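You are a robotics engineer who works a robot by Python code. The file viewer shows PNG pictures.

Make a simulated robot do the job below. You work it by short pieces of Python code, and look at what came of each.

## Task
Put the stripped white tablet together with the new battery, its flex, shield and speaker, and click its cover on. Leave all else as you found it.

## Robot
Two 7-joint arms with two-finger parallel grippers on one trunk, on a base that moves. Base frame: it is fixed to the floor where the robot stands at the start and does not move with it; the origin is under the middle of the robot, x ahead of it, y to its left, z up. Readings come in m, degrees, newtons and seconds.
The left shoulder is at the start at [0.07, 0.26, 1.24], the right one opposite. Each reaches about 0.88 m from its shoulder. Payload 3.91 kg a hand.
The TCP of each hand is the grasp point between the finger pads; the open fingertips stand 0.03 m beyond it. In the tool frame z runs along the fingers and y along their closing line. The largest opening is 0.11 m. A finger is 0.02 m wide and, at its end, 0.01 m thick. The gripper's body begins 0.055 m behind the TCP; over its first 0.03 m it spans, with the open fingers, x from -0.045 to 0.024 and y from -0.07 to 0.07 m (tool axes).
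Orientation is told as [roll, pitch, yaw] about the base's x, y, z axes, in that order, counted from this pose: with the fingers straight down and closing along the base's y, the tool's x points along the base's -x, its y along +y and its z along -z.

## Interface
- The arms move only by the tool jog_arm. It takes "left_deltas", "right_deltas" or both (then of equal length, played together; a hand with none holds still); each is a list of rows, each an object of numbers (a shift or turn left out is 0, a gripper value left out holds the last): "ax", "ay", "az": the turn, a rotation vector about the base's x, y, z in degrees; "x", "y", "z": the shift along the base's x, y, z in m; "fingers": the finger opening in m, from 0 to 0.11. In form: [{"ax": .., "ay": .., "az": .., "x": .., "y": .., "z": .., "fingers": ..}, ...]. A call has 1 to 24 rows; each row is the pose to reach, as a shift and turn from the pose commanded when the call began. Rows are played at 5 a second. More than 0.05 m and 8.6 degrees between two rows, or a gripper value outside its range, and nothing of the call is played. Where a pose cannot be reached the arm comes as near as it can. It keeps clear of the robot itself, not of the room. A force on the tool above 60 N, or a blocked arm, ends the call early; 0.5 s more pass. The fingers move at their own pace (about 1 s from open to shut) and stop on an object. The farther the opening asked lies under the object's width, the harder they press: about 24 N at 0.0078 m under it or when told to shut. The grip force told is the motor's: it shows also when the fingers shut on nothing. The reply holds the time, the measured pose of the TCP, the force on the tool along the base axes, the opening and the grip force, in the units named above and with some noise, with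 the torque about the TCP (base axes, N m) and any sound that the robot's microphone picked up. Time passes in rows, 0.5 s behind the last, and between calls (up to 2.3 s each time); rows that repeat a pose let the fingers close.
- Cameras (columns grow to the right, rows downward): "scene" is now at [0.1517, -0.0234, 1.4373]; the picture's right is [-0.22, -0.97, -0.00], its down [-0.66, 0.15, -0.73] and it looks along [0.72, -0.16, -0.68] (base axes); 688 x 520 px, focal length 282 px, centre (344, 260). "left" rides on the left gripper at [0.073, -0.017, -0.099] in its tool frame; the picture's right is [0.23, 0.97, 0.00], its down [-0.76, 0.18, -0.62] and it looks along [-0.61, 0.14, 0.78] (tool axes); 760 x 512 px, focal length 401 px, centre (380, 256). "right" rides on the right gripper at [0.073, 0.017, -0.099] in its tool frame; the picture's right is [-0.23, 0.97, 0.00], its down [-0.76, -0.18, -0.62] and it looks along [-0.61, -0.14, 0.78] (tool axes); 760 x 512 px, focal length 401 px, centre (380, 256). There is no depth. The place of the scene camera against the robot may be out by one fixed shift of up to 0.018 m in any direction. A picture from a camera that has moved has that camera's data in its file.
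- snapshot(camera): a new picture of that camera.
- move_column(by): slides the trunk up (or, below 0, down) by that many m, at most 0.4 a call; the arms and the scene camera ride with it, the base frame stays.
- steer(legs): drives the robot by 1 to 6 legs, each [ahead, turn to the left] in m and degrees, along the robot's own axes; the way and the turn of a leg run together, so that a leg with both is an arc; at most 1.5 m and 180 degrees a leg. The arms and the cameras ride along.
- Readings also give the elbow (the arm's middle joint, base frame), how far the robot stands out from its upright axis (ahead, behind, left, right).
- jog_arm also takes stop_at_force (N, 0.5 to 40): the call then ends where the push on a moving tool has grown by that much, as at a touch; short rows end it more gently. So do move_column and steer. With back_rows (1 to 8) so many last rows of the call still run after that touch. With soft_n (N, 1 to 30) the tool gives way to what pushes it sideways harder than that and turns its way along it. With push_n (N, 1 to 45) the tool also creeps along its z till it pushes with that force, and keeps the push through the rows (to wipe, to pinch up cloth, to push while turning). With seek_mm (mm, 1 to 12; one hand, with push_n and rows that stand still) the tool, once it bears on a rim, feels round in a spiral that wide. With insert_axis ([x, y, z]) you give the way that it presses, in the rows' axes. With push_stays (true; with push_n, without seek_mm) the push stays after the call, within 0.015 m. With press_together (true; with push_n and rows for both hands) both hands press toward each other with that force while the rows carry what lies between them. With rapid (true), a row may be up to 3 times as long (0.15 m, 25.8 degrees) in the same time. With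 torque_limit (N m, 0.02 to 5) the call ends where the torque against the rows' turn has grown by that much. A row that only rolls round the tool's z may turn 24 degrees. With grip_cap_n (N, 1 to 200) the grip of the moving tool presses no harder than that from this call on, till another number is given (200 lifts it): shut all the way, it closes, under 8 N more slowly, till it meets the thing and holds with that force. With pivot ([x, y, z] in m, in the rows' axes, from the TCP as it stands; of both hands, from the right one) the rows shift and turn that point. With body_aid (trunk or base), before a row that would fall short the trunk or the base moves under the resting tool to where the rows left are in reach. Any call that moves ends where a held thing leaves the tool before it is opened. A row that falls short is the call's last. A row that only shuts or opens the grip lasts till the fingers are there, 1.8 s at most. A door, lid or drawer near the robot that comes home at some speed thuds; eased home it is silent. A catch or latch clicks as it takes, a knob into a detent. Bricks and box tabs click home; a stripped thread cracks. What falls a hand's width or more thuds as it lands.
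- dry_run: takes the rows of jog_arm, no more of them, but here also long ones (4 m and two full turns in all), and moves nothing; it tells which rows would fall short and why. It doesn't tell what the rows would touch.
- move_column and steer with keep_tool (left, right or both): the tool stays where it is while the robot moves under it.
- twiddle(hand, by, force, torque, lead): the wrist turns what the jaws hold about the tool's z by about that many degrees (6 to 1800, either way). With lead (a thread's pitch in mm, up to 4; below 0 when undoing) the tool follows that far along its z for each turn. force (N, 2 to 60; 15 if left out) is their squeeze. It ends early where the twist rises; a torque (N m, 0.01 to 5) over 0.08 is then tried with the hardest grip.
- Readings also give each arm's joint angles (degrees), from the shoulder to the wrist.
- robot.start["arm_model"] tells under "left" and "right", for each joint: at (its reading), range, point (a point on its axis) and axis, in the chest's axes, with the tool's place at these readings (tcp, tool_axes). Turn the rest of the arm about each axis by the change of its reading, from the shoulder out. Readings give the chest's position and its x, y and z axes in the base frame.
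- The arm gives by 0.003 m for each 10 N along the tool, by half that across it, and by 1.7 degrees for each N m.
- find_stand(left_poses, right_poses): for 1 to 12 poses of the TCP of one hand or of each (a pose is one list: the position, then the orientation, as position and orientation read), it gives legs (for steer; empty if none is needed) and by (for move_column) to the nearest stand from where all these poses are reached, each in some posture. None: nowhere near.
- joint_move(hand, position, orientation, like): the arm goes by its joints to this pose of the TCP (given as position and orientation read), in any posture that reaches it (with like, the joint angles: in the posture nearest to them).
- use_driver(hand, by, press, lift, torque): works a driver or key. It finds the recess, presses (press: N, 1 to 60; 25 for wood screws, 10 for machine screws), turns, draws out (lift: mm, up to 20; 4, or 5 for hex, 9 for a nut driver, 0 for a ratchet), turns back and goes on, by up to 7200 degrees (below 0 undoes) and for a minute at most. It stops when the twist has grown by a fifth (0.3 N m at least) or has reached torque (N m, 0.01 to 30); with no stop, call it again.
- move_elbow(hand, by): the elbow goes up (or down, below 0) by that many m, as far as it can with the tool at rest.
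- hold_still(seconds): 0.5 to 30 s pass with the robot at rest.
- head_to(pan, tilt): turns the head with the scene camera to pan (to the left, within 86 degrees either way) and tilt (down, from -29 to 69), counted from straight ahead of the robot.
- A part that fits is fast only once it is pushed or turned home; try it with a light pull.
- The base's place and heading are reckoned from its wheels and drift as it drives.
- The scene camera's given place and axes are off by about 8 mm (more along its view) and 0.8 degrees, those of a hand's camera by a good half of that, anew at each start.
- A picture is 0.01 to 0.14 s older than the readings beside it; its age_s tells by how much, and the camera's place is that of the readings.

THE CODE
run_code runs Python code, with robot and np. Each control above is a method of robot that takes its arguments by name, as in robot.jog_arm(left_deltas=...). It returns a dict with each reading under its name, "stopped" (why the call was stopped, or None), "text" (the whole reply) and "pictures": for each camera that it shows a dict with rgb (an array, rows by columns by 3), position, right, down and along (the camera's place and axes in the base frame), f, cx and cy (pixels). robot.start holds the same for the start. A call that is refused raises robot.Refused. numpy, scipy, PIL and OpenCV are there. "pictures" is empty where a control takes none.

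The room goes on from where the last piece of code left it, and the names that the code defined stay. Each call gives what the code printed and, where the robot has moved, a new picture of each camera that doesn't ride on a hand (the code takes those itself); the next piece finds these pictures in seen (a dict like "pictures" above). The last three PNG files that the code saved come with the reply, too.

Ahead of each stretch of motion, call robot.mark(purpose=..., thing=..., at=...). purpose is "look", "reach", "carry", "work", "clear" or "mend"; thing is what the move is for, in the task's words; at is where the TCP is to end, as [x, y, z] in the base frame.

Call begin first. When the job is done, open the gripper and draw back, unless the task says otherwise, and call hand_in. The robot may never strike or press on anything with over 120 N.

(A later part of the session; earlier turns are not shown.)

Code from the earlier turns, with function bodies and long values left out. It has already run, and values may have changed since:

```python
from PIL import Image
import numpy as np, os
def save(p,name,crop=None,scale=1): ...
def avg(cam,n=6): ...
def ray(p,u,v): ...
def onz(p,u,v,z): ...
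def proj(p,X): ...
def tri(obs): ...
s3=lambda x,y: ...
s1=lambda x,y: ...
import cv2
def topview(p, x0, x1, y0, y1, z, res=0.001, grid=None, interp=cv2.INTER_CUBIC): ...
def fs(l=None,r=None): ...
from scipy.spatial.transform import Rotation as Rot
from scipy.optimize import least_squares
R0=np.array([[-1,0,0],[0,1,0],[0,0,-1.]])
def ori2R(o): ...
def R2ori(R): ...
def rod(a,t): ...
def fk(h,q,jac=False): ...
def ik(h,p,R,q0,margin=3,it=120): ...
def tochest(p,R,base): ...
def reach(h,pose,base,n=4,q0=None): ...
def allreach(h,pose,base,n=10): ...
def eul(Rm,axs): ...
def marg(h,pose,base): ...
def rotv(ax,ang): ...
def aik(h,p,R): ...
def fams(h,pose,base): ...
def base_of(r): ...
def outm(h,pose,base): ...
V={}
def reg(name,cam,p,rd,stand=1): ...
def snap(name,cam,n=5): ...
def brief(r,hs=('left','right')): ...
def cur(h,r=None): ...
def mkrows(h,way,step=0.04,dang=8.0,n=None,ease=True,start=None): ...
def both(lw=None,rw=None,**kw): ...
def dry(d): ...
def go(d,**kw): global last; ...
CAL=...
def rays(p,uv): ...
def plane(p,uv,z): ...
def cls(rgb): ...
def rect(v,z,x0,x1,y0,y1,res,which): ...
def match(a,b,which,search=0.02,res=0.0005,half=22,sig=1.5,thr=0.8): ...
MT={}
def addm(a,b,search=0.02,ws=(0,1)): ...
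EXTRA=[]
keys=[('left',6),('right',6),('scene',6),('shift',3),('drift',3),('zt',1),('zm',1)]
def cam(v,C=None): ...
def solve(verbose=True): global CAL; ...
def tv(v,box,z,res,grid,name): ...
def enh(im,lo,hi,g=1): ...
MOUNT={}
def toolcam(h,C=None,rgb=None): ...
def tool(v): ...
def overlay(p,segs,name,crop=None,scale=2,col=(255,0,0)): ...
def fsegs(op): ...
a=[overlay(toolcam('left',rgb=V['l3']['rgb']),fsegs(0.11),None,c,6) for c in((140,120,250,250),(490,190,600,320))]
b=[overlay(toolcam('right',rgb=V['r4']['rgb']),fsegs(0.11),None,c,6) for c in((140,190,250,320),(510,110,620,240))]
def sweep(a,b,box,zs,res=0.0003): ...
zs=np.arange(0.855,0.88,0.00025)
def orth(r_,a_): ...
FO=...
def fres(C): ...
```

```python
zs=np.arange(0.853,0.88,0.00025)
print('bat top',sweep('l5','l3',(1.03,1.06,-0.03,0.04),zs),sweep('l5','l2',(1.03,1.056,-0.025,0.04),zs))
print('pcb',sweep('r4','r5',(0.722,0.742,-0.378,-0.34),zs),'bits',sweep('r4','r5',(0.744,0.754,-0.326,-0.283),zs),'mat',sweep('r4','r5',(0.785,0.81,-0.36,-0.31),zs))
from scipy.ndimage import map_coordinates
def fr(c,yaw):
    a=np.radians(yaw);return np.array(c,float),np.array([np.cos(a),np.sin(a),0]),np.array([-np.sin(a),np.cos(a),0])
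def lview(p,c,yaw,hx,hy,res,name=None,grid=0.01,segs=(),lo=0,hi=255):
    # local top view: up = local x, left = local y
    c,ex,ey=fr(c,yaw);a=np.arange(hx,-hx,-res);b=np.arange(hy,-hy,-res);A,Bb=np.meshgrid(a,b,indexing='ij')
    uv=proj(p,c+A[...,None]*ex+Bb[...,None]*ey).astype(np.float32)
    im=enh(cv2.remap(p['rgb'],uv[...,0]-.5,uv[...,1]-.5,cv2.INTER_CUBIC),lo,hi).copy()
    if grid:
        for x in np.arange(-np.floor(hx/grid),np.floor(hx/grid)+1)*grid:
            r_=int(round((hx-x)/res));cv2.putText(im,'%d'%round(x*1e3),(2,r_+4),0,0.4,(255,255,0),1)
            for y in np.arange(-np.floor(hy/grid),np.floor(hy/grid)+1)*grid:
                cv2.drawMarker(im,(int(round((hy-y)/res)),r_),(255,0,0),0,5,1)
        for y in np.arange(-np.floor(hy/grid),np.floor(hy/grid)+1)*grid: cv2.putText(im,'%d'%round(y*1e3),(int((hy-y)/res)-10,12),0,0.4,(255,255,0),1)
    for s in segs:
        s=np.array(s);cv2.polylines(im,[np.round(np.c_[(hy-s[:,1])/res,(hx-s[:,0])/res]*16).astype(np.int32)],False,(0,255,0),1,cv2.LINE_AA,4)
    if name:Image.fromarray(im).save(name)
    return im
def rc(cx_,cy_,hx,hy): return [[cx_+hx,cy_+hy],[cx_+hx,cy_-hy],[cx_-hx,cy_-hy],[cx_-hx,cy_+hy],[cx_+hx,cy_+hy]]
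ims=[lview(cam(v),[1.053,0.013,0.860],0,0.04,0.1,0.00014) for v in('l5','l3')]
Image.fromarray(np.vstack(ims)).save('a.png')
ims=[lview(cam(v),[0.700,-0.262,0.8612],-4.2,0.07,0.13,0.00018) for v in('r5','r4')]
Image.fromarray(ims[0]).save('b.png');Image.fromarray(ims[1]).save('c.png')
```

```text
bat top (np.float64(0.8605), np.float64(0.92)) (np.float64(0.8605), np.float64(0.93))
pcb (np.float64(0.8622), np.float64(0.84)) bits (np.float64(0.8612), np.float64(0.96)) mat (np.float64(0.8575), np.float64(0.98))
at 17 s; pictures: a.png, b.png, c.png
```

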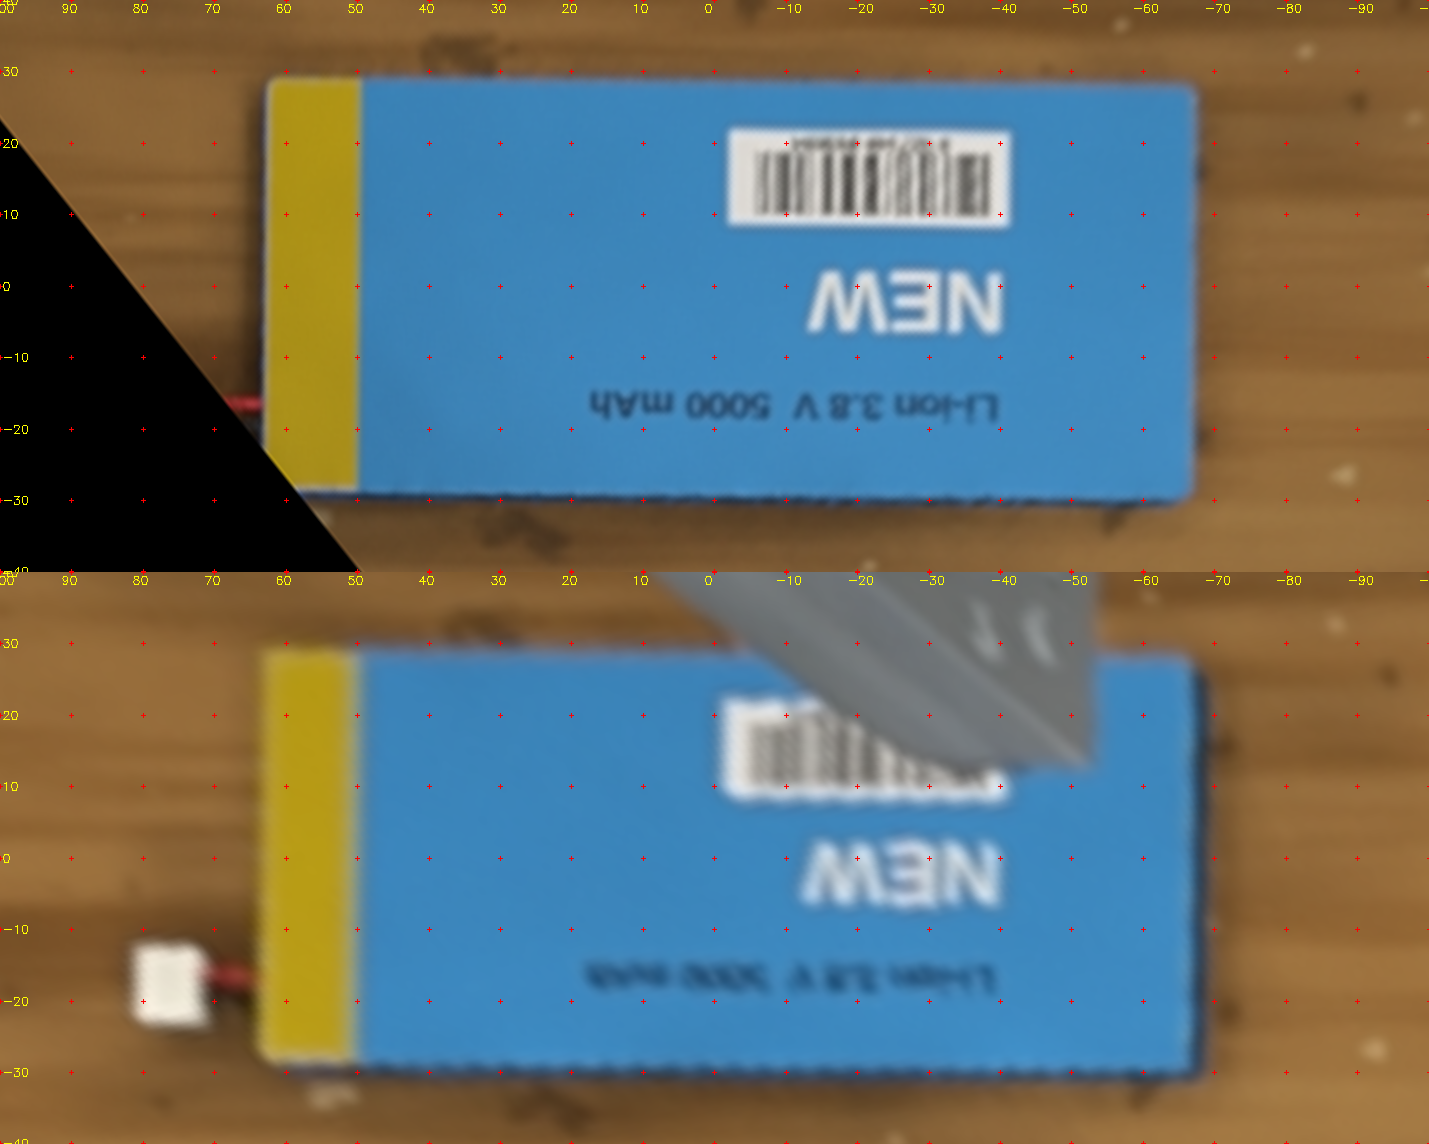

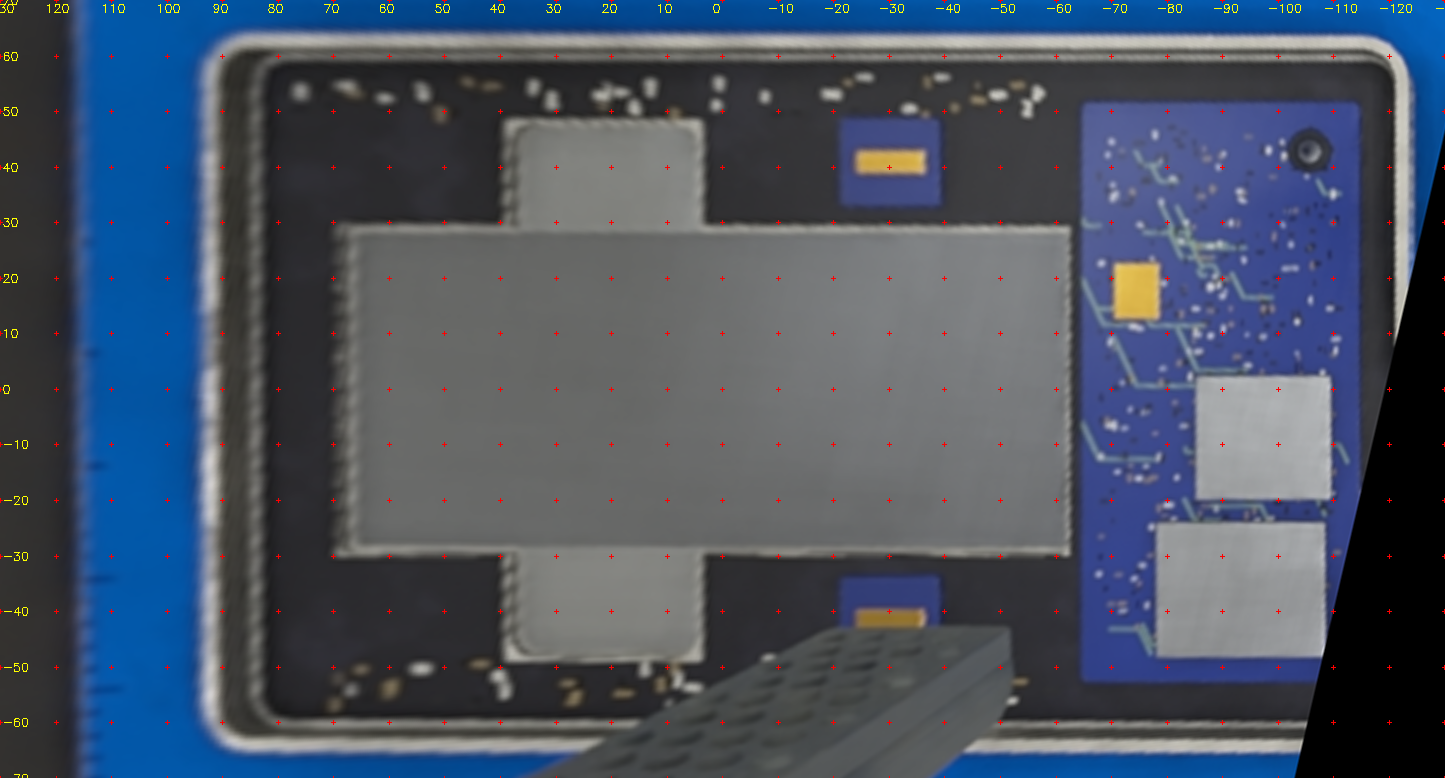

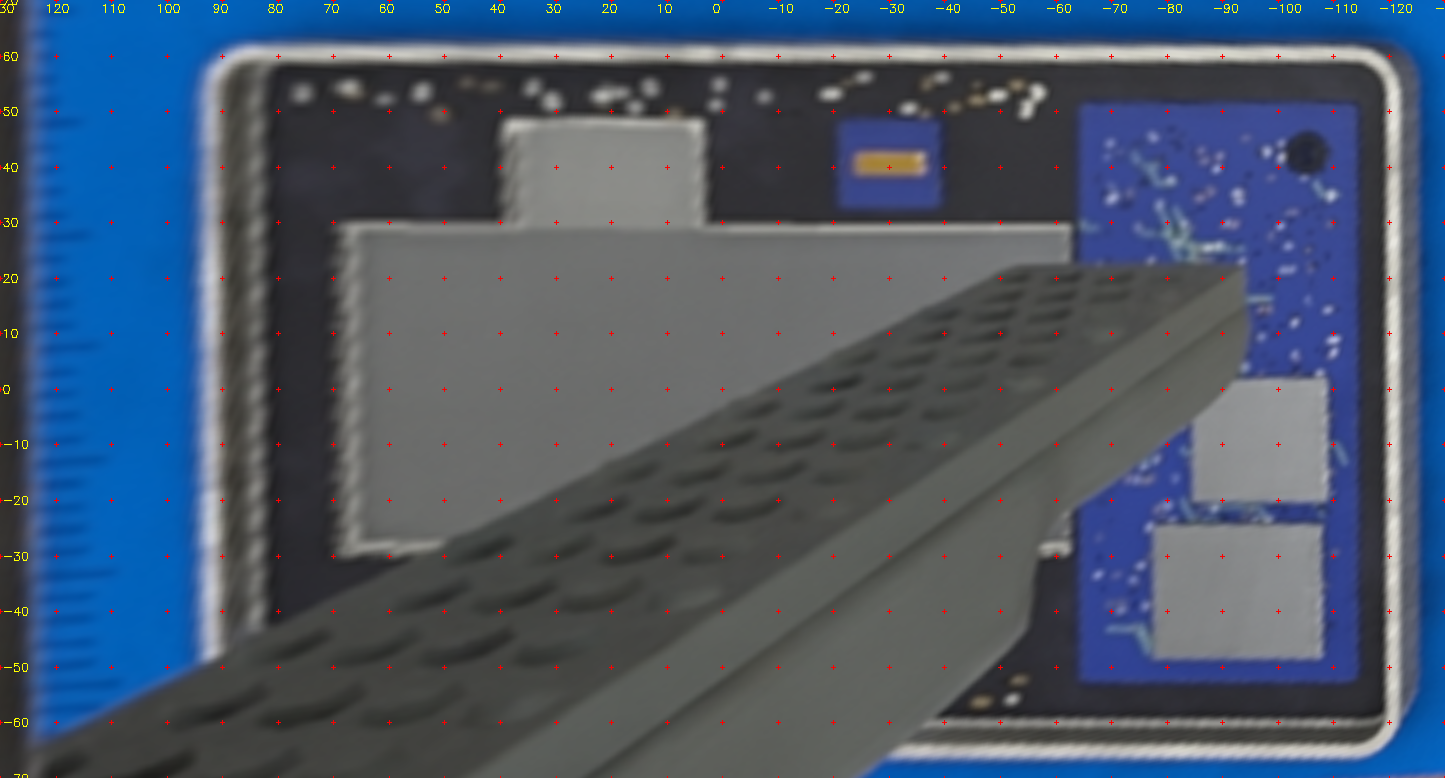

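```python
def cur(h,r=None):
    p=robot.snapshot(camera=h)['pictures'][h];M=np.stack([p['right'],p['down'],p['along']],1);Mm,t=MOUNT[h]
    R=Rot.from_matrix(M@Mm.T).as_matrix();return p['position']-R@t,R
def show(h): p,R=cur(h);print(h,'at',p,R2ori(R).round(2));return p,R
TAB=dict(c=np.array([0.700,-0.262,0.8612]),yaw=-4.2)
def tw(x,y,z=0):
    c,ex,ey=fr(TAB['c'],TAB['yaw']);return c+ex*x+ey*y+[0,0,z]
show('left')
d=both([([1.043,-0.0043,0.94],[0,0,-88],0.07),([1.0527,-0.0043,0.902],[0,0,-90.45],0.07)],step=0.03);dry(d)
robot.mark(purpose='reach',thing='new battery',at=[1.0527,-0.0043,0.88])
go(d);show('left')
snap('l6','left')
save(V['l6'],'l.png',None,2)
lview(cam('l6'),[1.0527,0.0107,0.8605],-0.45,0.04,0.08,0.00012,'a.png',segs=[rc(0,0,0.0291,0.065)]);
```

```text
left at [ 1.0073 -0.0052  0.9913] [ -0.09  -0.18 -65.01]
6 rows: every row is in reach
t 19.1 stopped: None
  left [1.0557, -0.0033, 0.9007] [0.2, 0.1, -90.3] F [0.0, -0.1, 0.5] T [0.0, -0.02, -0.02] open 0.0701 grip 0.0 q [84.2, 14.0, -127.4, 46.1, -56.2, 21.0, 40.1]
  | left joints allow a turn about the tool's z of: [220.0, -170.0]
  | chest position: [0.4012, -0.2857, 1.3296]
left at [ 1.0544 -0.0048  0.902 ] [  0.24   0.2  -90.35]
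at 19 s; pictures: scene, l.png, a.png
```

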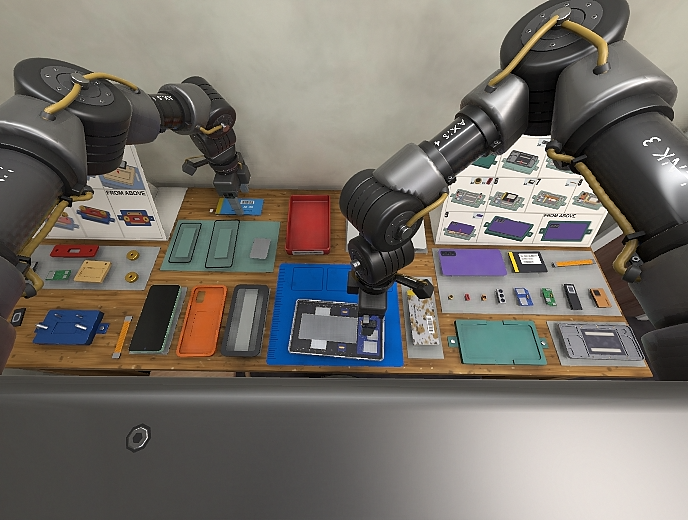

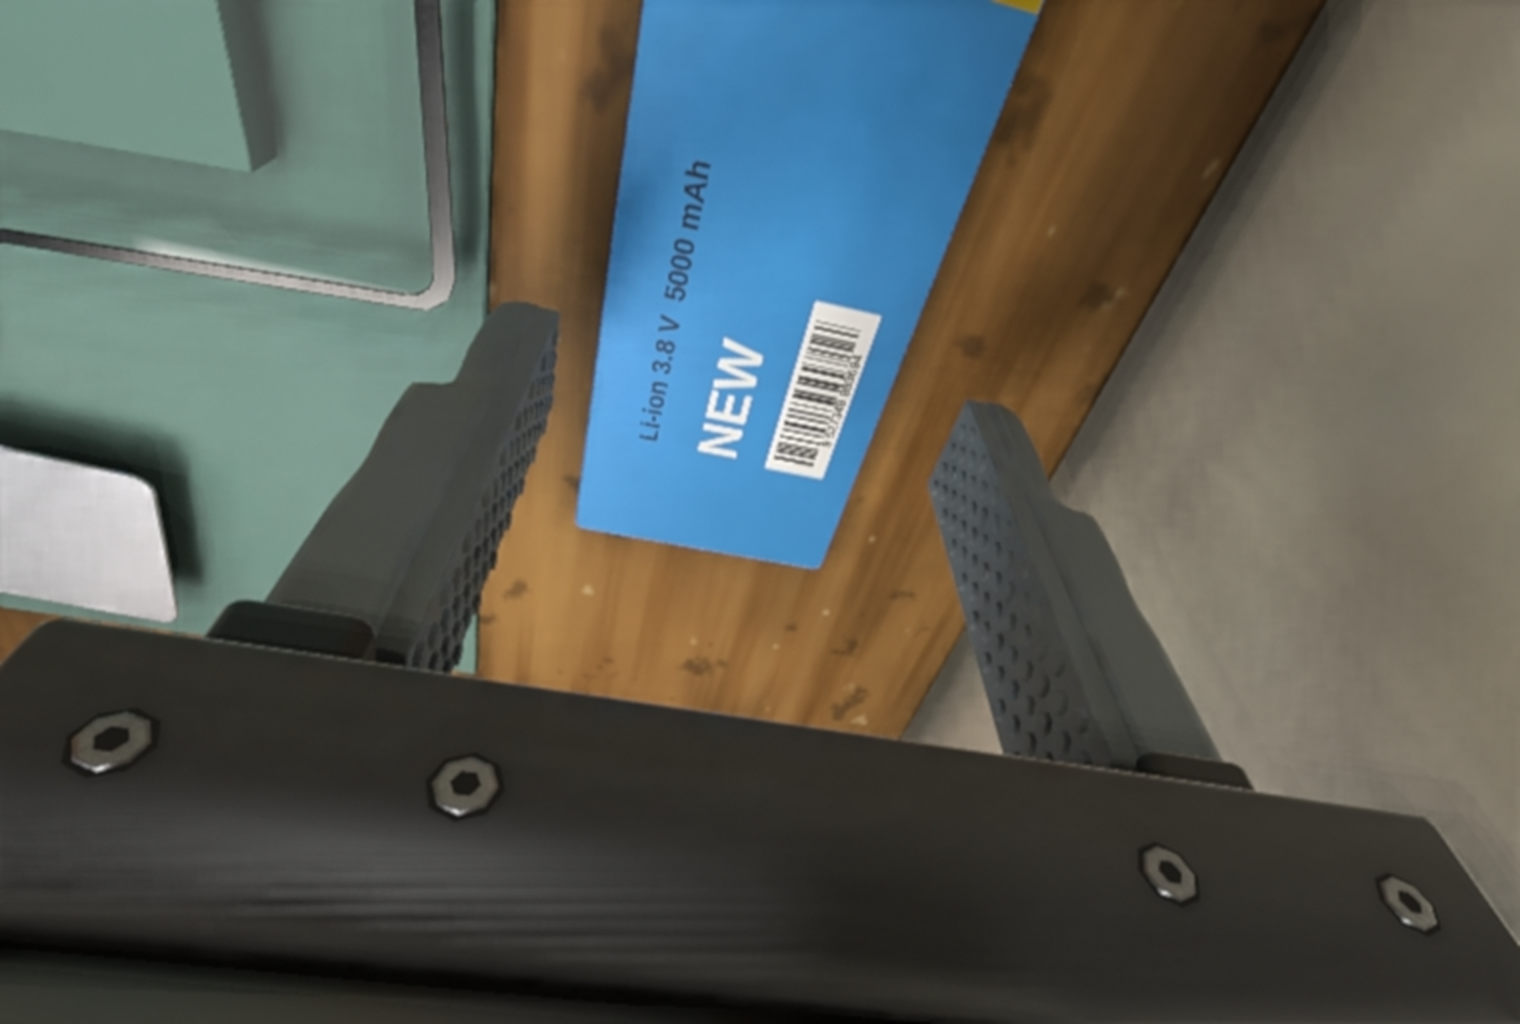

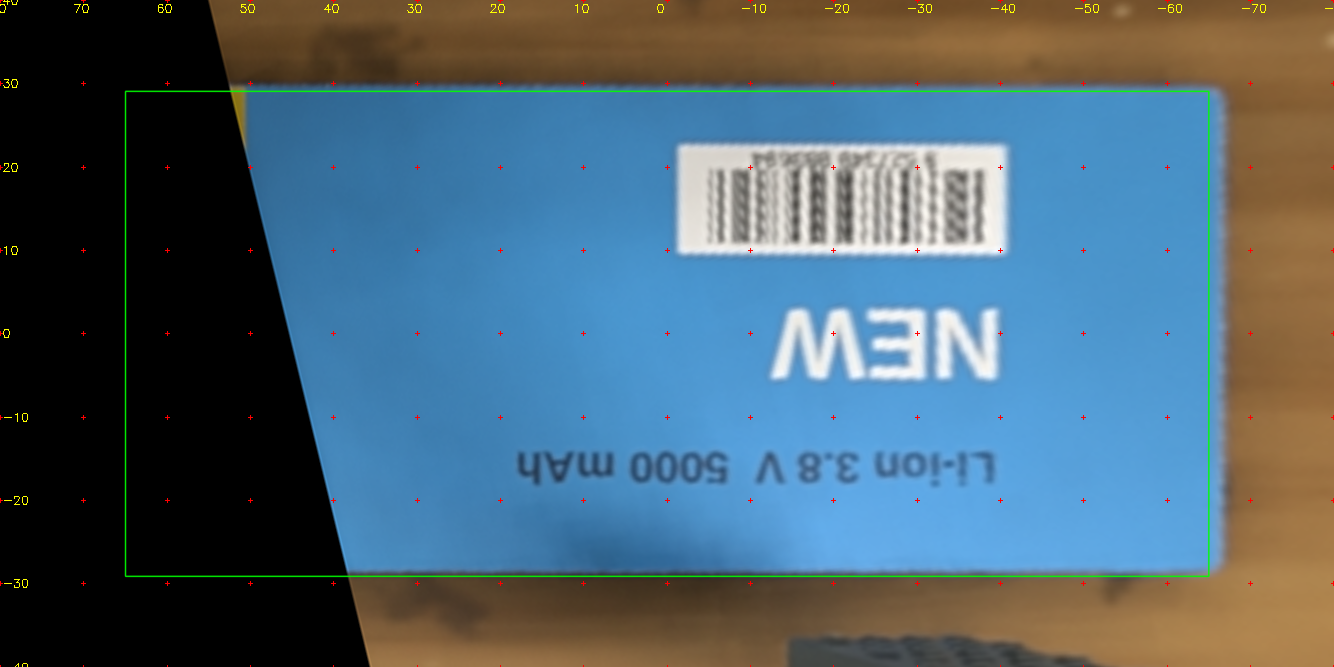

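```python
old=V['l6'];snap('l6','left');print(old['position'],V['l6']['position'],np.abs(old['rgb'].astype(int)-V['l6']['rgb']).mean())
show('left')
for a,b in [('l6','l5'),('l6','l3'),('l6','l2')]: addm(a,b,0.008,ws=(0,));print(a,b,np.median([x[4] for x in match(a,b,0,0.008)],0))
solve(False)
for v,e in CAL['vp'].items():
    if v[0]!='s':print(v,np.degrees(e[:3]).round(3),(e[3:]*1e3).round(2))
zt=CAL['zt']
print('bat top',sweep('l5','l6',(1.03,1.075,-0.03,0.03),zs),sweep('l3','l6',(1.03,1.06,-0.03,0.03),zs))
ims=[lview(cam(v),[1.0527,0.0107,zt+0.0045],-0.45,0.04,0.08,0.00012,segs=[rc(0,0,0.0291,0.065)]) for v in('l5','l6')]
Image.fromarray(np.vstack(ims)).save('a.png')
```

```text
[1.0374 0.0685 1.0015] [1.0374 0.0685 1.0015] 2.170871025219298
left at [ 1.0544 -0.0048  0.902 ] [  0.24   0.2  -90.35]
l6 l5 [-0.0009  0.0023  0.    ]
l6 l3 [-0.0009  0.0023  0.    ]
l6 l2 [-0.0009  0.0022  0.    ]
left rot deg [-0.16  0.54 -0.17] +- [0.05 0.04 0.04] mm [-1.2  0.6  0. ] +- [0.2 1.5 1.9]
right rot deg [-0.28 -0.12  0.24] +- [0.05 0.04 0.03] mm [3.2 1.4 6.5] +- [0.2 1.5 1.9]
scene rot deg [ 0.93  0.61 -0.67] +- [0.06 0.06 0.04] mm [ 3.  -3.9 -7.3] +- [5.3 2.7 3.3]
shift [-0.0045  0.003   0.0018] drift [ 0.0156 -0.0027 -0.009 ] zt 0.8563 +- 0.0024 zm 0.8578
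l0 [-0.02   0.002 -0.002] [-0.   -0.04 -0.  ]
l2 [-0.021  0.033  0.013] [-0.31 -0.13 -0.03]
l3 [ 0.008 -0.021 -0.022] [ 0.03 -0.14  0.2 ]
l5 [-0.023 -0.05  -0.011] [ 0.31 -0.29 -0.03]
l6 [0.064 0.038 0.006] [-0.23  0.41 -0.37]
r0 [-0.015  0.09   0.011] [-0.01  0.03 -0.24]
r2 [-0.006 -0.069 -0.053] [ 0.22 -0.11  0.09]
r3 [0.05  0.015 0.031] [-0.07  0.14  0.04]
r4 [ 0.029 -0.04   0.005] [-0.05 -0.1   0.23]
r5 [ 0.039  0.004 -0.004] [0.13 0.23 0.11]
bat top (np.float64(0.8612), np.float64(0.96)) (np.float64(0.861), np.float64(0.88))
at 19 s; pictures: a.png
```

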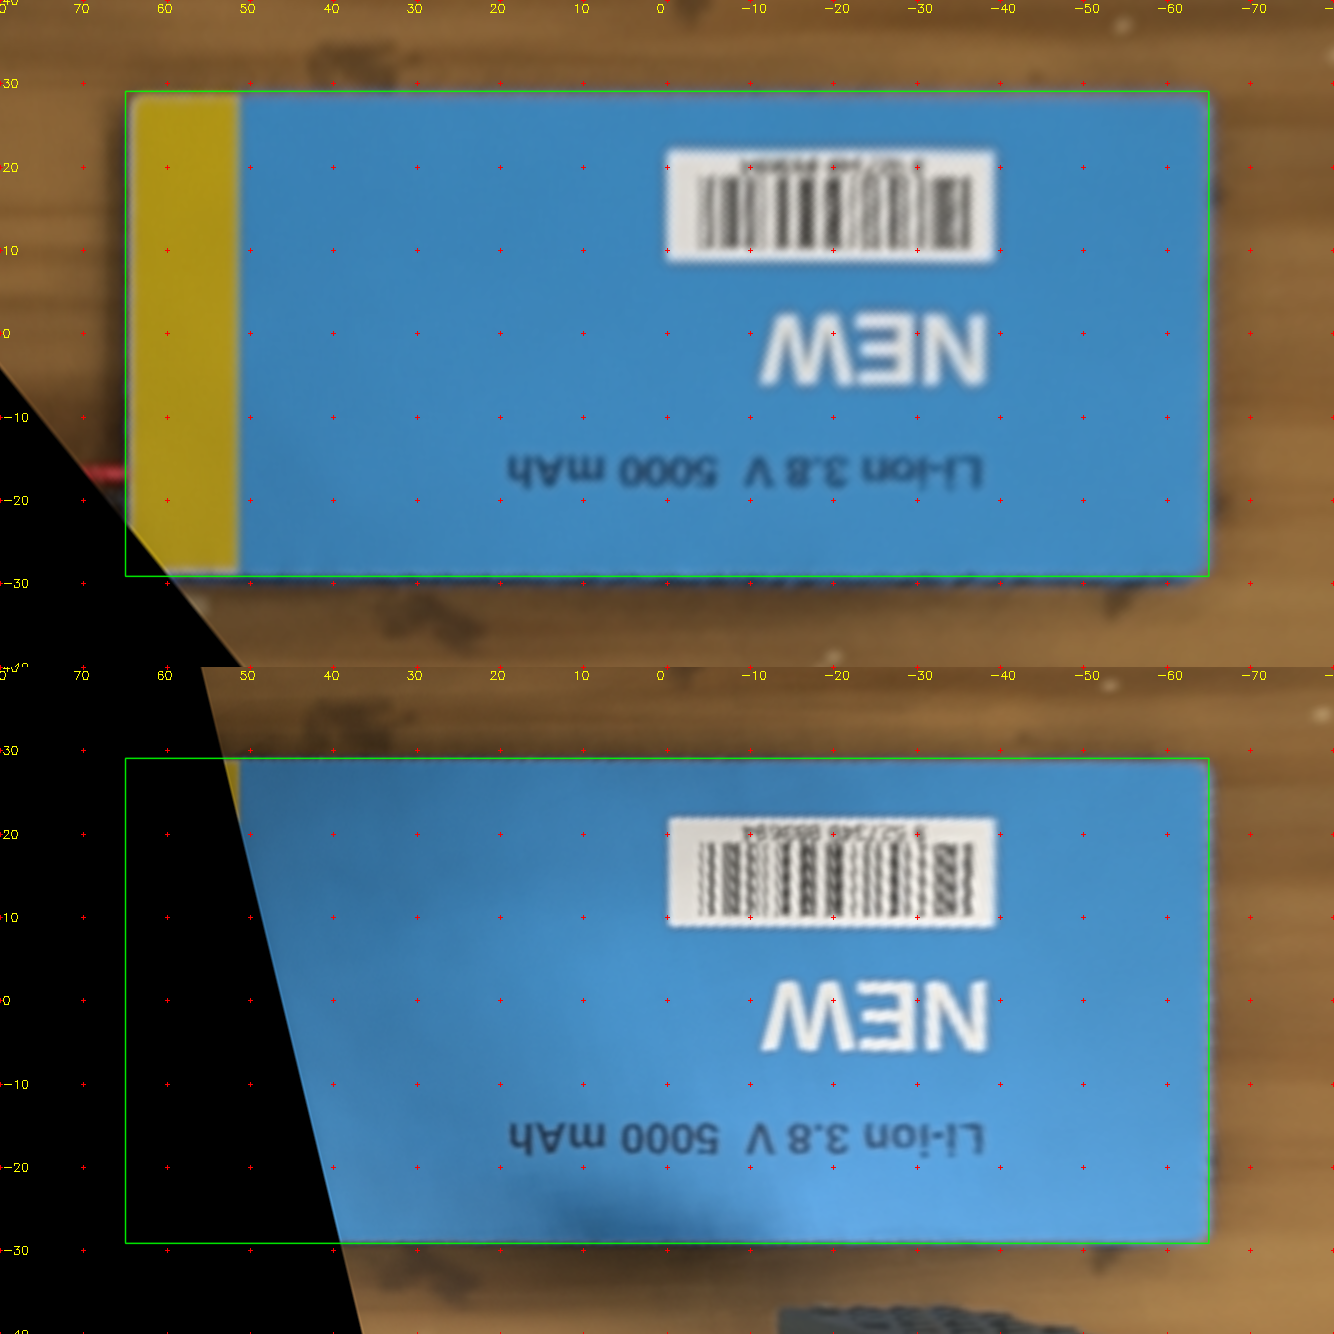

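```python
import inspect
VPS=[np.radians(0.08),0.0008]
def solve(verbose=False):
    global CAL
    vs=sorted({v for k in MT for v in k[:2]})
    def unpack(x):
        C={};i=0
        for k,n in keys: C[k]=x[i:i+n] if n>1 else x[i];i+=n
        C['vp']={v:x[i+6*j:i+6*j+6] for j,v in enumerate(vs)};return C
    x0=np.concatenate([np.atleast_1d(CAL[k]) for k,n in keys]+[CAL.get('vp',{}).get(v,np.zeros(6)) for v in vs])
    def parts(C):
        cs={v:cam(v,C) for v in vs};out={}
        for (a,b,w),(ua,ub) in MT.items():
            z=C['zt'] if w==0 else C['zm'];Pa=plane(cs[a],ua,z);Pb=plane(cs[b],ub,z)
            sa=np.linalg.norm(Pa-cs[a]['position'],axis=1)/cs[a]['f'];sb=np.linalg.norm(Pb-cs[b]['position'],axis=1)/cs[b]['f']
            out[(a,b,w)]=((Pa-Pb)[:,:2],0.25*np.hypot(sa,sb)[:,None]*max(1,np.sqrt(len(ua)/20)))
        return out
    def f(x):
        C=unpack(x);R_=[]
        for e,s in parts(C).values():
            u=(e/s).ravel();R_.append(np.sign(u)*np.sqrt(4*np.log1p(u*u/4)))
        for h in('left','right'):R_+= [C[h][:3]/np.radians(0.4),C[h][3:]/0.004]
        R_+=[C['scene'][:3]/np.radians(0.7),C['scene'][3:]/0.008,C['shift']/0.01,C['drift']/0.03,[(C['zm']-C['zt']-0.002)/0.003]]
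        for v in vs:R_+=[C['vp'][v][:3]/VPS[0],C['vp'][v][3:]/VPS[1]]
        for g in EXTRA:R_.append(np.ravel(g(C)))
        return np.concatenate(R_)
    s=least_squares(f,x0,x_scale=1e-3,max_nfev=30);CAL=unpack(s.x)
    sd=np.sqrt(np.diag(np.linalg.inv(s.jac.T@s.jac)));S_=unpack(sd)
    for h in('left','right'):print(h,'rot deg',np.degrees(CAL[h][:3]).round(2),'+-',np.degrees(S_[h][:3]).round(2),'mm',(CAL[h][3:]*1e3).round(1),'+-',(S_[h][3:]*1e3).round(1))
    print('zt %.4f +- %.4f zm %.4f'%(CAL['zt'],S_['zt'],CAL['zm']),'fg',CAL['fg'])
    if verbose:
        for k,(e,s_) in parts(CAL).items():print(k,len(e),np.round(np.median(np.linalg.norm(e,axis=1))*1e3,2),end='; ')
        print()
solve()
for v,e in CAL['vp'].items():
    h=V[v]['cam']
    if h!='scene':print(v,np.degrees(e[:3]).round(3),(e[3:]*1e3).round(2),'reading-cam',((np.array(V[v]['rd'][h+'_position'])-tool(v)[0])*1e3).round(1))
```

```text
left rot deg [-0.18  0.52 -0.18] +- [0.06 0.06 0.06] mm [-1.   1.1  0.2] +- [0.2 1.5 1.9]
right rot deg [-0.23 -0.11  0.27] +- [0.06 0.06 0.06] mm [3.1 1.9 6.9] +- [0.2 1.5 1.9]
zt 0.8565 +- 0.0024 zm 0.8582 fg [0.0227 0.0096 0.0008]
l0 [-0.036  0.031 -0.017] [-0.43 -0.42 -0.06] reading-cam [ 0.4 -0.  -0.1]
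l2 [-0.024 -0.024  0.008] [-0.81 -0.29 -0.29] reading-cam [ 0.5 -1.2 -0.1]
l3 [ 0.012  0.021 -0.026] [-0.   -0.33  0.21] reading-cam [-0.3 -0.2 -1.2]
l5 [ 0.025 -0.05   0.004] [ 0.36 -0.29 -0.28] reading-cam [1.4 0.3 0.6]
l6 [0.015 0.017 0.032] [-0.2   0.95 -0.66] reading-cam [ 1.3  1.5 -1.3]
r0 [0.021 0.085 0.018] [ 0.36  0.35 -0.87] reading-cam [ 0.1  1.3 -1. ]
r2 [ 0.011 -0.069 -0.032] [ 0.53 -0.53  0.5 ] reading-cam [ 3.1 -1.4  0.4]
r3 [0.035 0.007 0.02 ] [0.01 0.52 0.1 ] reading-cam [0.6 0.2 1.4]
r4 [ 0.018 -0.06  -0.022] [-0.09 -0.23  0.79] reading-cam [ 0.8 -2.3  2.2]
r5 [ 0.033  0.007 -0.039] [0.29 0.24 0.55] reading-cam [0.3 0.7 0.1]
at 19 s; pictures: none, as the robot has not moved
```

```python
zt=CAL['zt'];TIP=CAL['fg'][0]
def here(v):
    p=cam(v);t=toolcam(p['cam']);M=np.stack([p['right'],p['down'],p['along']],1);Mt=np.stack([t['right'],t['down'],t['along']],1)
    R=M@Mt.T;return p['position']-R@t['position'],R
p,R=here('l6');print(p,R2ori(R))
def row(d,a=(0,0,0),f=None):
    r_=dict(x=float(d[0]),y=float(d[1]),z=float(d[2]),ax=float(a[0]),ay=float(a[1]),az=float(a[2]))
    if f is not None:r_['fingers']=float(f)
    return r_
def drot(R,o): return np.degrees(Rot.from_matrix((o if np.ndim(o)==2 else ori2R(o))@R.T).as_rotvec())
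a=drot(R,[0,0,-90.45]);dx,dy=1.0527-p[0],-0.0043-p[1];dz=zt+TIP-p[2];print(a,dx,dy,dz)
rows=[row([dx,dy,dz/2],a,0.067),row([dx,dy,dz+0.003],a)]+[row([dx,dy,dz+0.003-0.0008*k],a) for k in range(1,8)]
go(dict(left_deltas=rows),stop_at_force=2.5);show('left')
snap('l7','left');save(V['l7'],'l.png',None,2)
print(np.median([x[4] for x in match('l7','l6',0,0.005)],0))
```

```text
[ 1.0542 -0.0038  0.9013] [  0.2226   0.2128 -90.3134]
[-0.2113  0.224  -0.1362] -0.0014896059547246931 -0.0005266718562049622 -0.022099318246220023
t 21.3 stopped: stopped in row 7 (left hand): the force on the tool changed by as much as was asked; the commanded pose now lies on the row's line, as far along as the tool got
  left [1.0538, -0.0038, 0.8795] [-0.2, 0.2, -90.9] F [-0.4, 0.4, 0.8] T [-0.01, -0.04, 0.01] open 0.0672 grip 0.0 q [81.4, 11.9, -128.9, 41.0, -54.8, 23.1, 38.4]
  | left joints allow a turn about the tool's z of: [220.0, -180.0]
  | chest position: [0.4013, -0.2856, 1.3295]
  | stopped in row 7 (left hand): the force on the tool changed by as much as was asked; the commanded pose now lies on the row's line, as far along as the tool got
left at [ 1.0536 -0.0034  0.8796] [ -0.25   0.16 -90.82]
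[ 0.0005 -0.0016  0.    ]
at 21 s; pictures: scene, l.png
```

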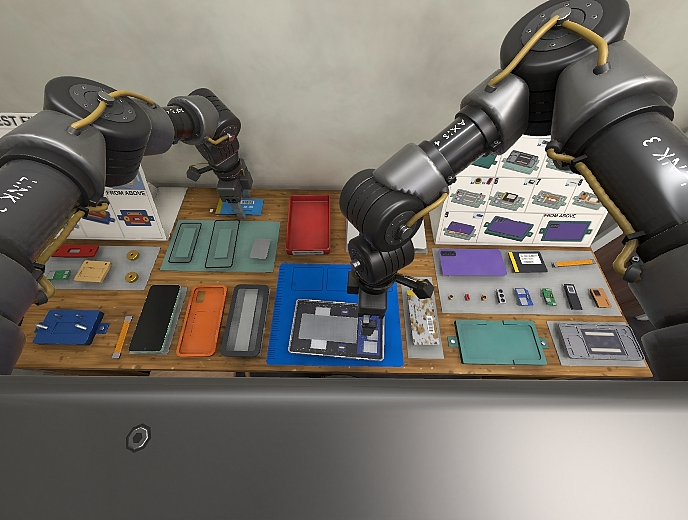

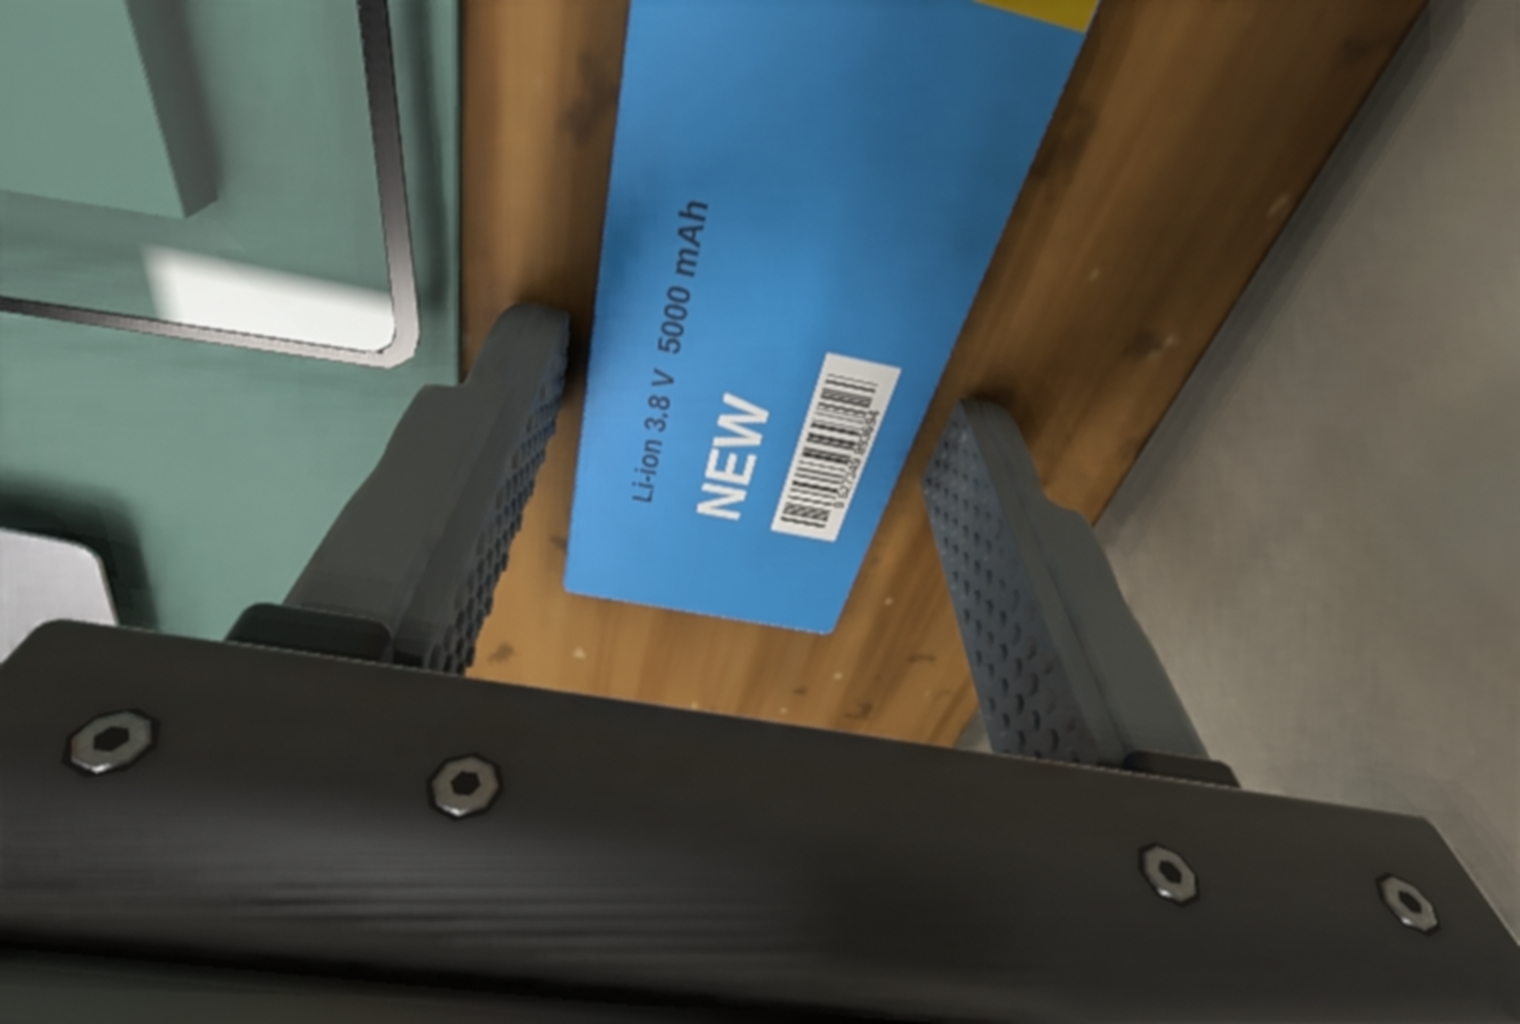

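```python
addm('l7','l6',0.005,ws=(0,));addm('l7','l5',0.005,ws=(0,))
TOUCH=['l7']
def tres(C):
    out=[]
    for v in TOUCH:
        p=cam(v,C);t=toolcam(p['cam'],C);M=np.stack([p['right'],p['down'],p['along']],1);Mt=np.stack([t['right'],t['down'],t['along']],1);R=M@Mt.T
        out.append(((p['position']-R@t['position'])[2]-C['fg'][0]-C['zt']-0.0002)/0.0002)
    return out
EXTRA.append(tres);solve();zt=CAL['zt'];TIP=CAL['fg'][0]
p,R=here('l7');print(p,R2ori(R),CAL['vp']['l7'])
a=drot(R,[0,0,-90.45]);d0=np.array([1.0527-p[0],0,0.0004])
rows=[row(d0,a),row(d0,a,0.051),row(d0,a,0.051),row(d0+[0,0,0.006],a),row(d0+[-0.004,0,0.025],a),row(d0+[-0.015,0,0.05],a)]
go(dict(left_deltas=rows));show('left')
snap('l8','left');save(V['l8'],'l.png',None,2)
```

```text
left rot deg [-0.2   0.53 -0.19] +- [0.05 0.06 0.06] mm [-1.   0.8 -0.4] +- [0.2 1.5 1.9]
right rot deg [-0.24 -0.11  0.26] +- [0.06 0.06 0.05] mm [3.1 1.6 6.5] +- [0.2 1.5 1.9]
zt 0.8565 +- 0.0024 zm 0.8582 fg [0.0234 0.0097 0.0012]
[ 1.0536 -0.0041  0.8802] [ -0.2334   0.1407 -90.7825] [-0.0003 -0.0004  0.0007 -0.0001 -0.0008  0.0006]
t 23.3 stopped: None
  left [1.0394, -0.0025, 0.9308] [0.2, -0.5, -90.3] F [0.9, -0.5, -0.8] T [-0.05, 0.0, -0.01] open 0.0575 grip 18.5 q [88.0, 19.3, -123.0, 57.6, -59.2, 15.8, 42.8]
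  | left joints allow a turn about the tool's z of: [230.0, -150.0]
  | chest position: [0.4016, -0.2855, 1.3295]
left at [ 1.0399 -0.0022  0.9297] [  0.25  -0.34 -90.21]
at 23 s; pictures: scene, l.png
```

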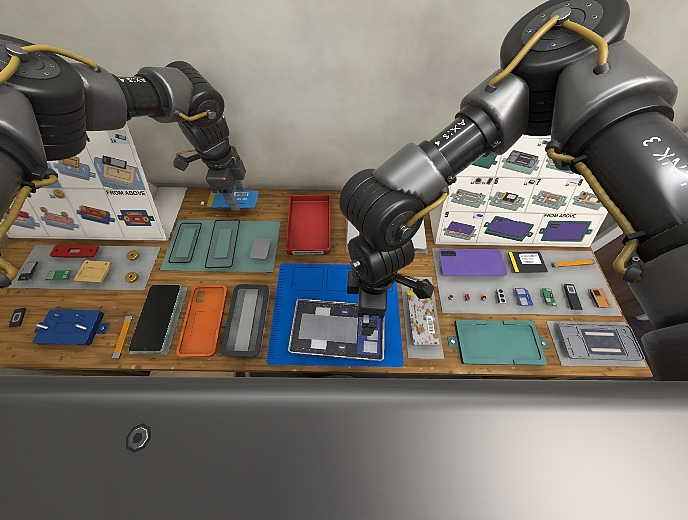

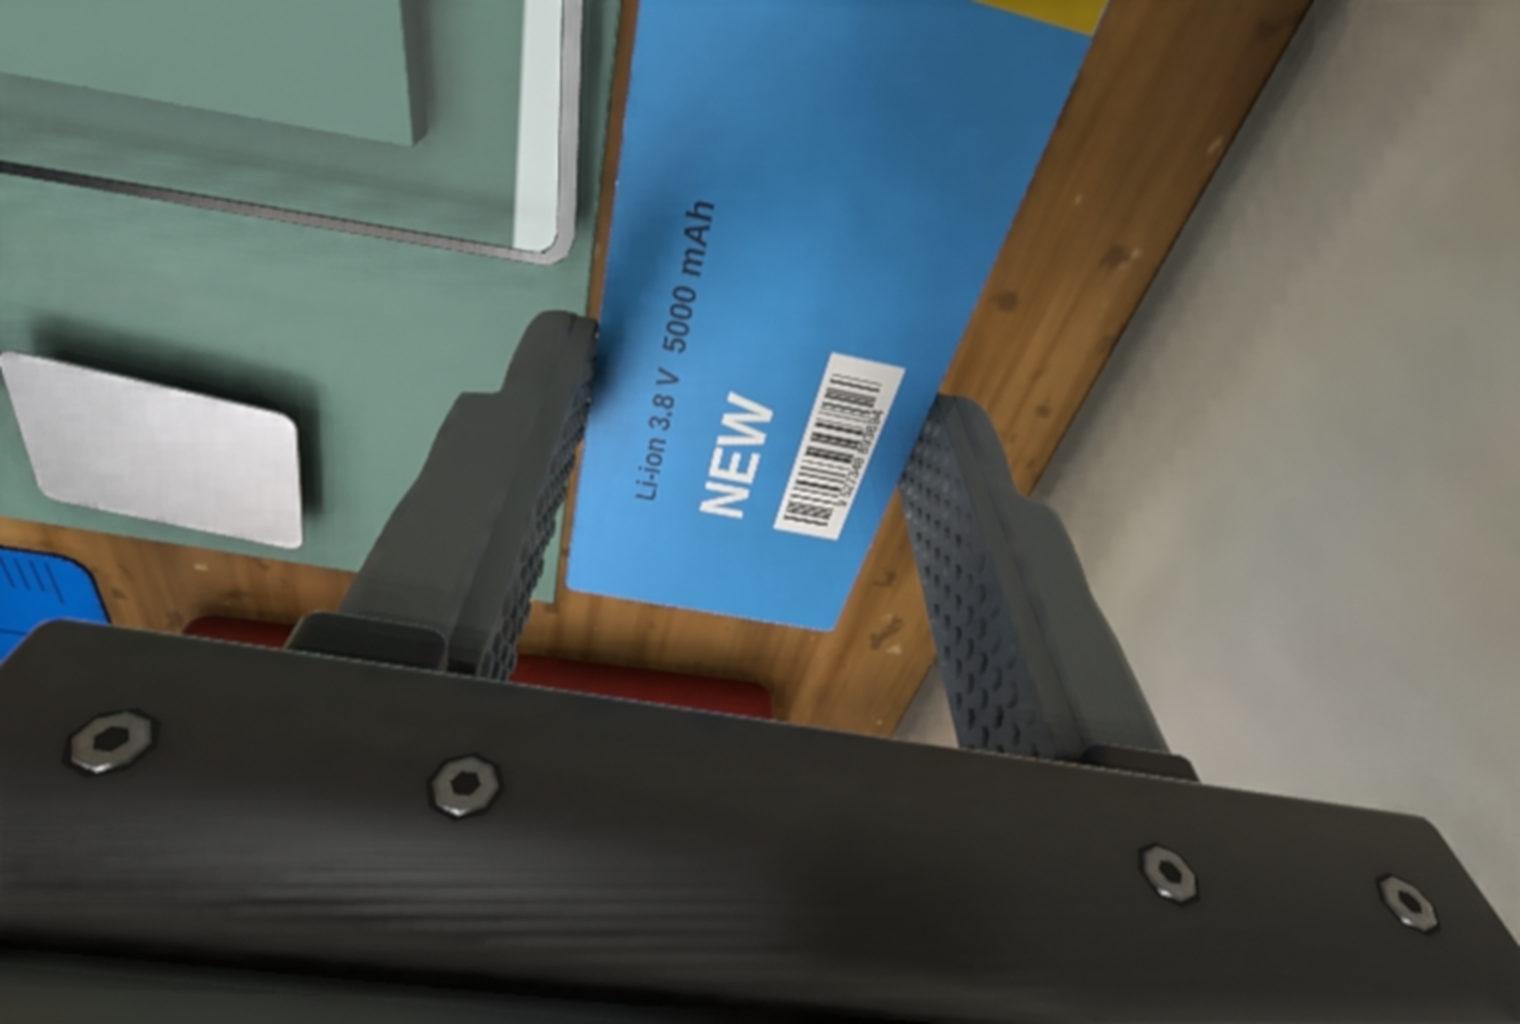

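```python
def handcam(v):
    # camera in a frame with the TCP at the origin and the hand at orientation [0,0,0]
    t=toolcam(V[v]['cam'],rgb=V[v]['rgb'])
    for k in('position','right','down','along'):t[k]=R0@t[k]
    return t
lview(handcam('l8'),[-0.0147,0,-TIP+0.004],90,0.04,0.08,0.00012,'a.png',segs=[rc(0,0,0.0291,0.065)]);
robot.mark(purpose='carry',thing='new battery',at=list(tw(0,0.018,0.022)))
last=robot.move_column(by=0.05);brief(last)
show('left');show('right')
tgt=tw(0,0.0181,0.05)
d=both([([0.90,-0.07,0.975],[0,0,-170]),([0.77,-0.19,0.965],[0,0,-245]),(tgt+[0,0,0.005],[0,0,85.8])],[([0.76,-0.43,0.985],[0,0,86]),([0.745,-0.445,0.945],[0,0,86])],dang=8.3);dry(d)
```

```text
t 24.5 stopped: None
  left [1.0405, -0.0026, 0.9793] [0.2, -0.5, -90.3] F [0.0, -0.5, -0.6] T [0.01, 0.02, 0.0] open 0.0575 grip 19.2 q [87.6, 19.4, -121.9, 57.2, -60.0, 15.2, 42.1]
  right [0.7316, -0.3429, 1.0085] [0.2, 0.0, 86.1] F [-0.1, -0.4, -1.3] T [0.02, 0.0, -0.01] open 0.11 grip 0.1 q [93.2, -1.0, -120.1, 124.3, -62.7, -13.7, 125.1]
  | chest position: [0.4025, -0.2857, 1.3788]
left at [ 1.0393 -0.0027  0.9795] [  0.18  -0.47 -90.25]
right at [ 0.7314 -0.3422  1.007 ] [ 0.15  0.09 86.08]
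24 rows: left hand would fall short: row 24 (row 24: joint 5, 7 at its end (1 is at the shoulder); short by 0.005 m and 114.0 degrees; another posture of the arm reaches the last pose; with body_aid the robot looks for a place from which the rows are in reach)
at 25 s; pictures: scene, a.png
```

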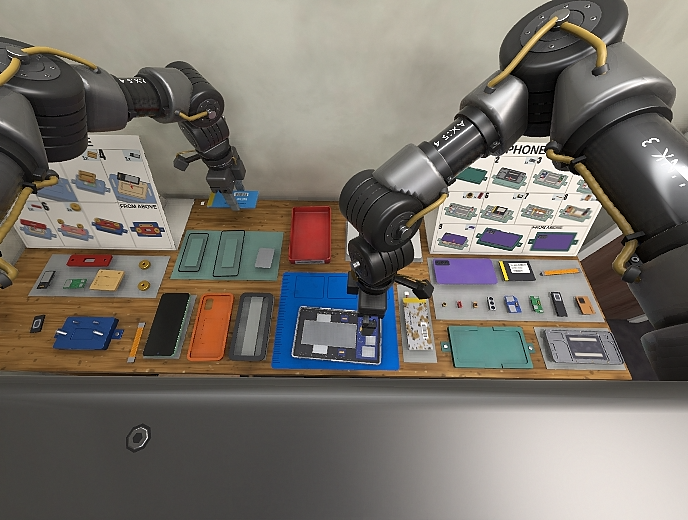

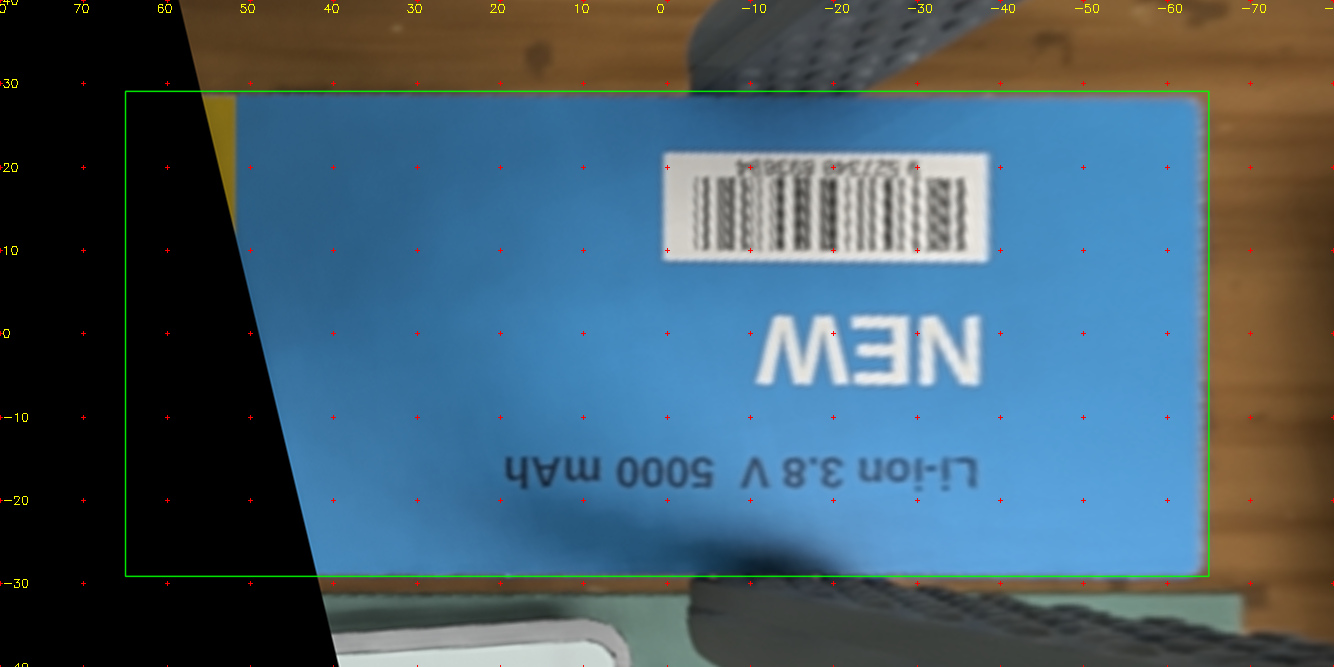

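```python
_mk=mkrows
def mkrows(*a,**k):
    rows=_mk(*a,**k);prev=np.zeros(3)
    for r_ in rows:
        v=np.array([r_['ax'],r_['ay'],r_['az']]);n=np.linalg.norm(v)
        if n>90:
            alt=v*(n-360)/n
            if np.linalg.norm(alt-prev)<np.linalg.norm(v-prev):v=alt
        r_['ax'],r_['ay'],r_['az']=map(float,v);prev=v
    return rows
snap('r8','right')
d=both([([0.90,-0.07,0.975],[0,0,-170]),([0.77,-0.19,0.955],[0,0,-245]),(tw(0,0.0181,0.045),[0,0,85.8])],[([0.755,-0.43,0.985],[0,0,86]),([0.745,-0.445,0.945],[0,0,86])],dang=8.3)
# the right hand finishes its short way early
rr=mkrows('right',[([0.755,-0.43,0.985],[0,0,86]),([0.745,-0.445,0.945],[0,0,86])],n=10);d['right_deltas']=rr+[rr[-1]]*(len(d['left_deltas'])-10)
t=robot.dry_run(**d)['text'];print(t)
if 'every row' in t:
    go(d);show('left');show('right')
    snap('l9','left');snap('r9','right');save(V['l9'],'l.png',None,2);save(V['r9'],'r.png',None,2)
```

```text
every row is in reach
t 29.8 stopped: None
  left [0.7, -0.2444, 0.9063] [-0.1, 0.4, 85.7] F [0.2, -0.4, -0.9] T [0.02, -0.02, 0.01] open 0.0575 grip 19.0 q [78.9, -5.4, -127.6, 113.6, -59.5, -24.4, -68.5]
  right [0.7452, -0.4447, 0.9474] [0.2, 0.0, 86.1] F [0.5, -0.3, 0.7] T [-0.01, 0.03, 0.02] open 0.11 grip 0.0 q [84.8, 16.8, -125.8, 123.9, -60.2, -24.1, 106.2]
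  | left joints allow a turn about the tool's z of: [110.0, -240.0]
  | right joints allow a turn about the tool's z of: [60.0, -280.0]
  | chest position: [0.4014, -0.2876, 1.3776]
left at [ 0.6999 -0.2448  0.9059] [-0.07  0.5  85.55]
right at [ 0.7459 -0.445   0.9467] [ 0.07  0.07 85.99]
at 30 s; pictures: scene, l.png, r.png
```

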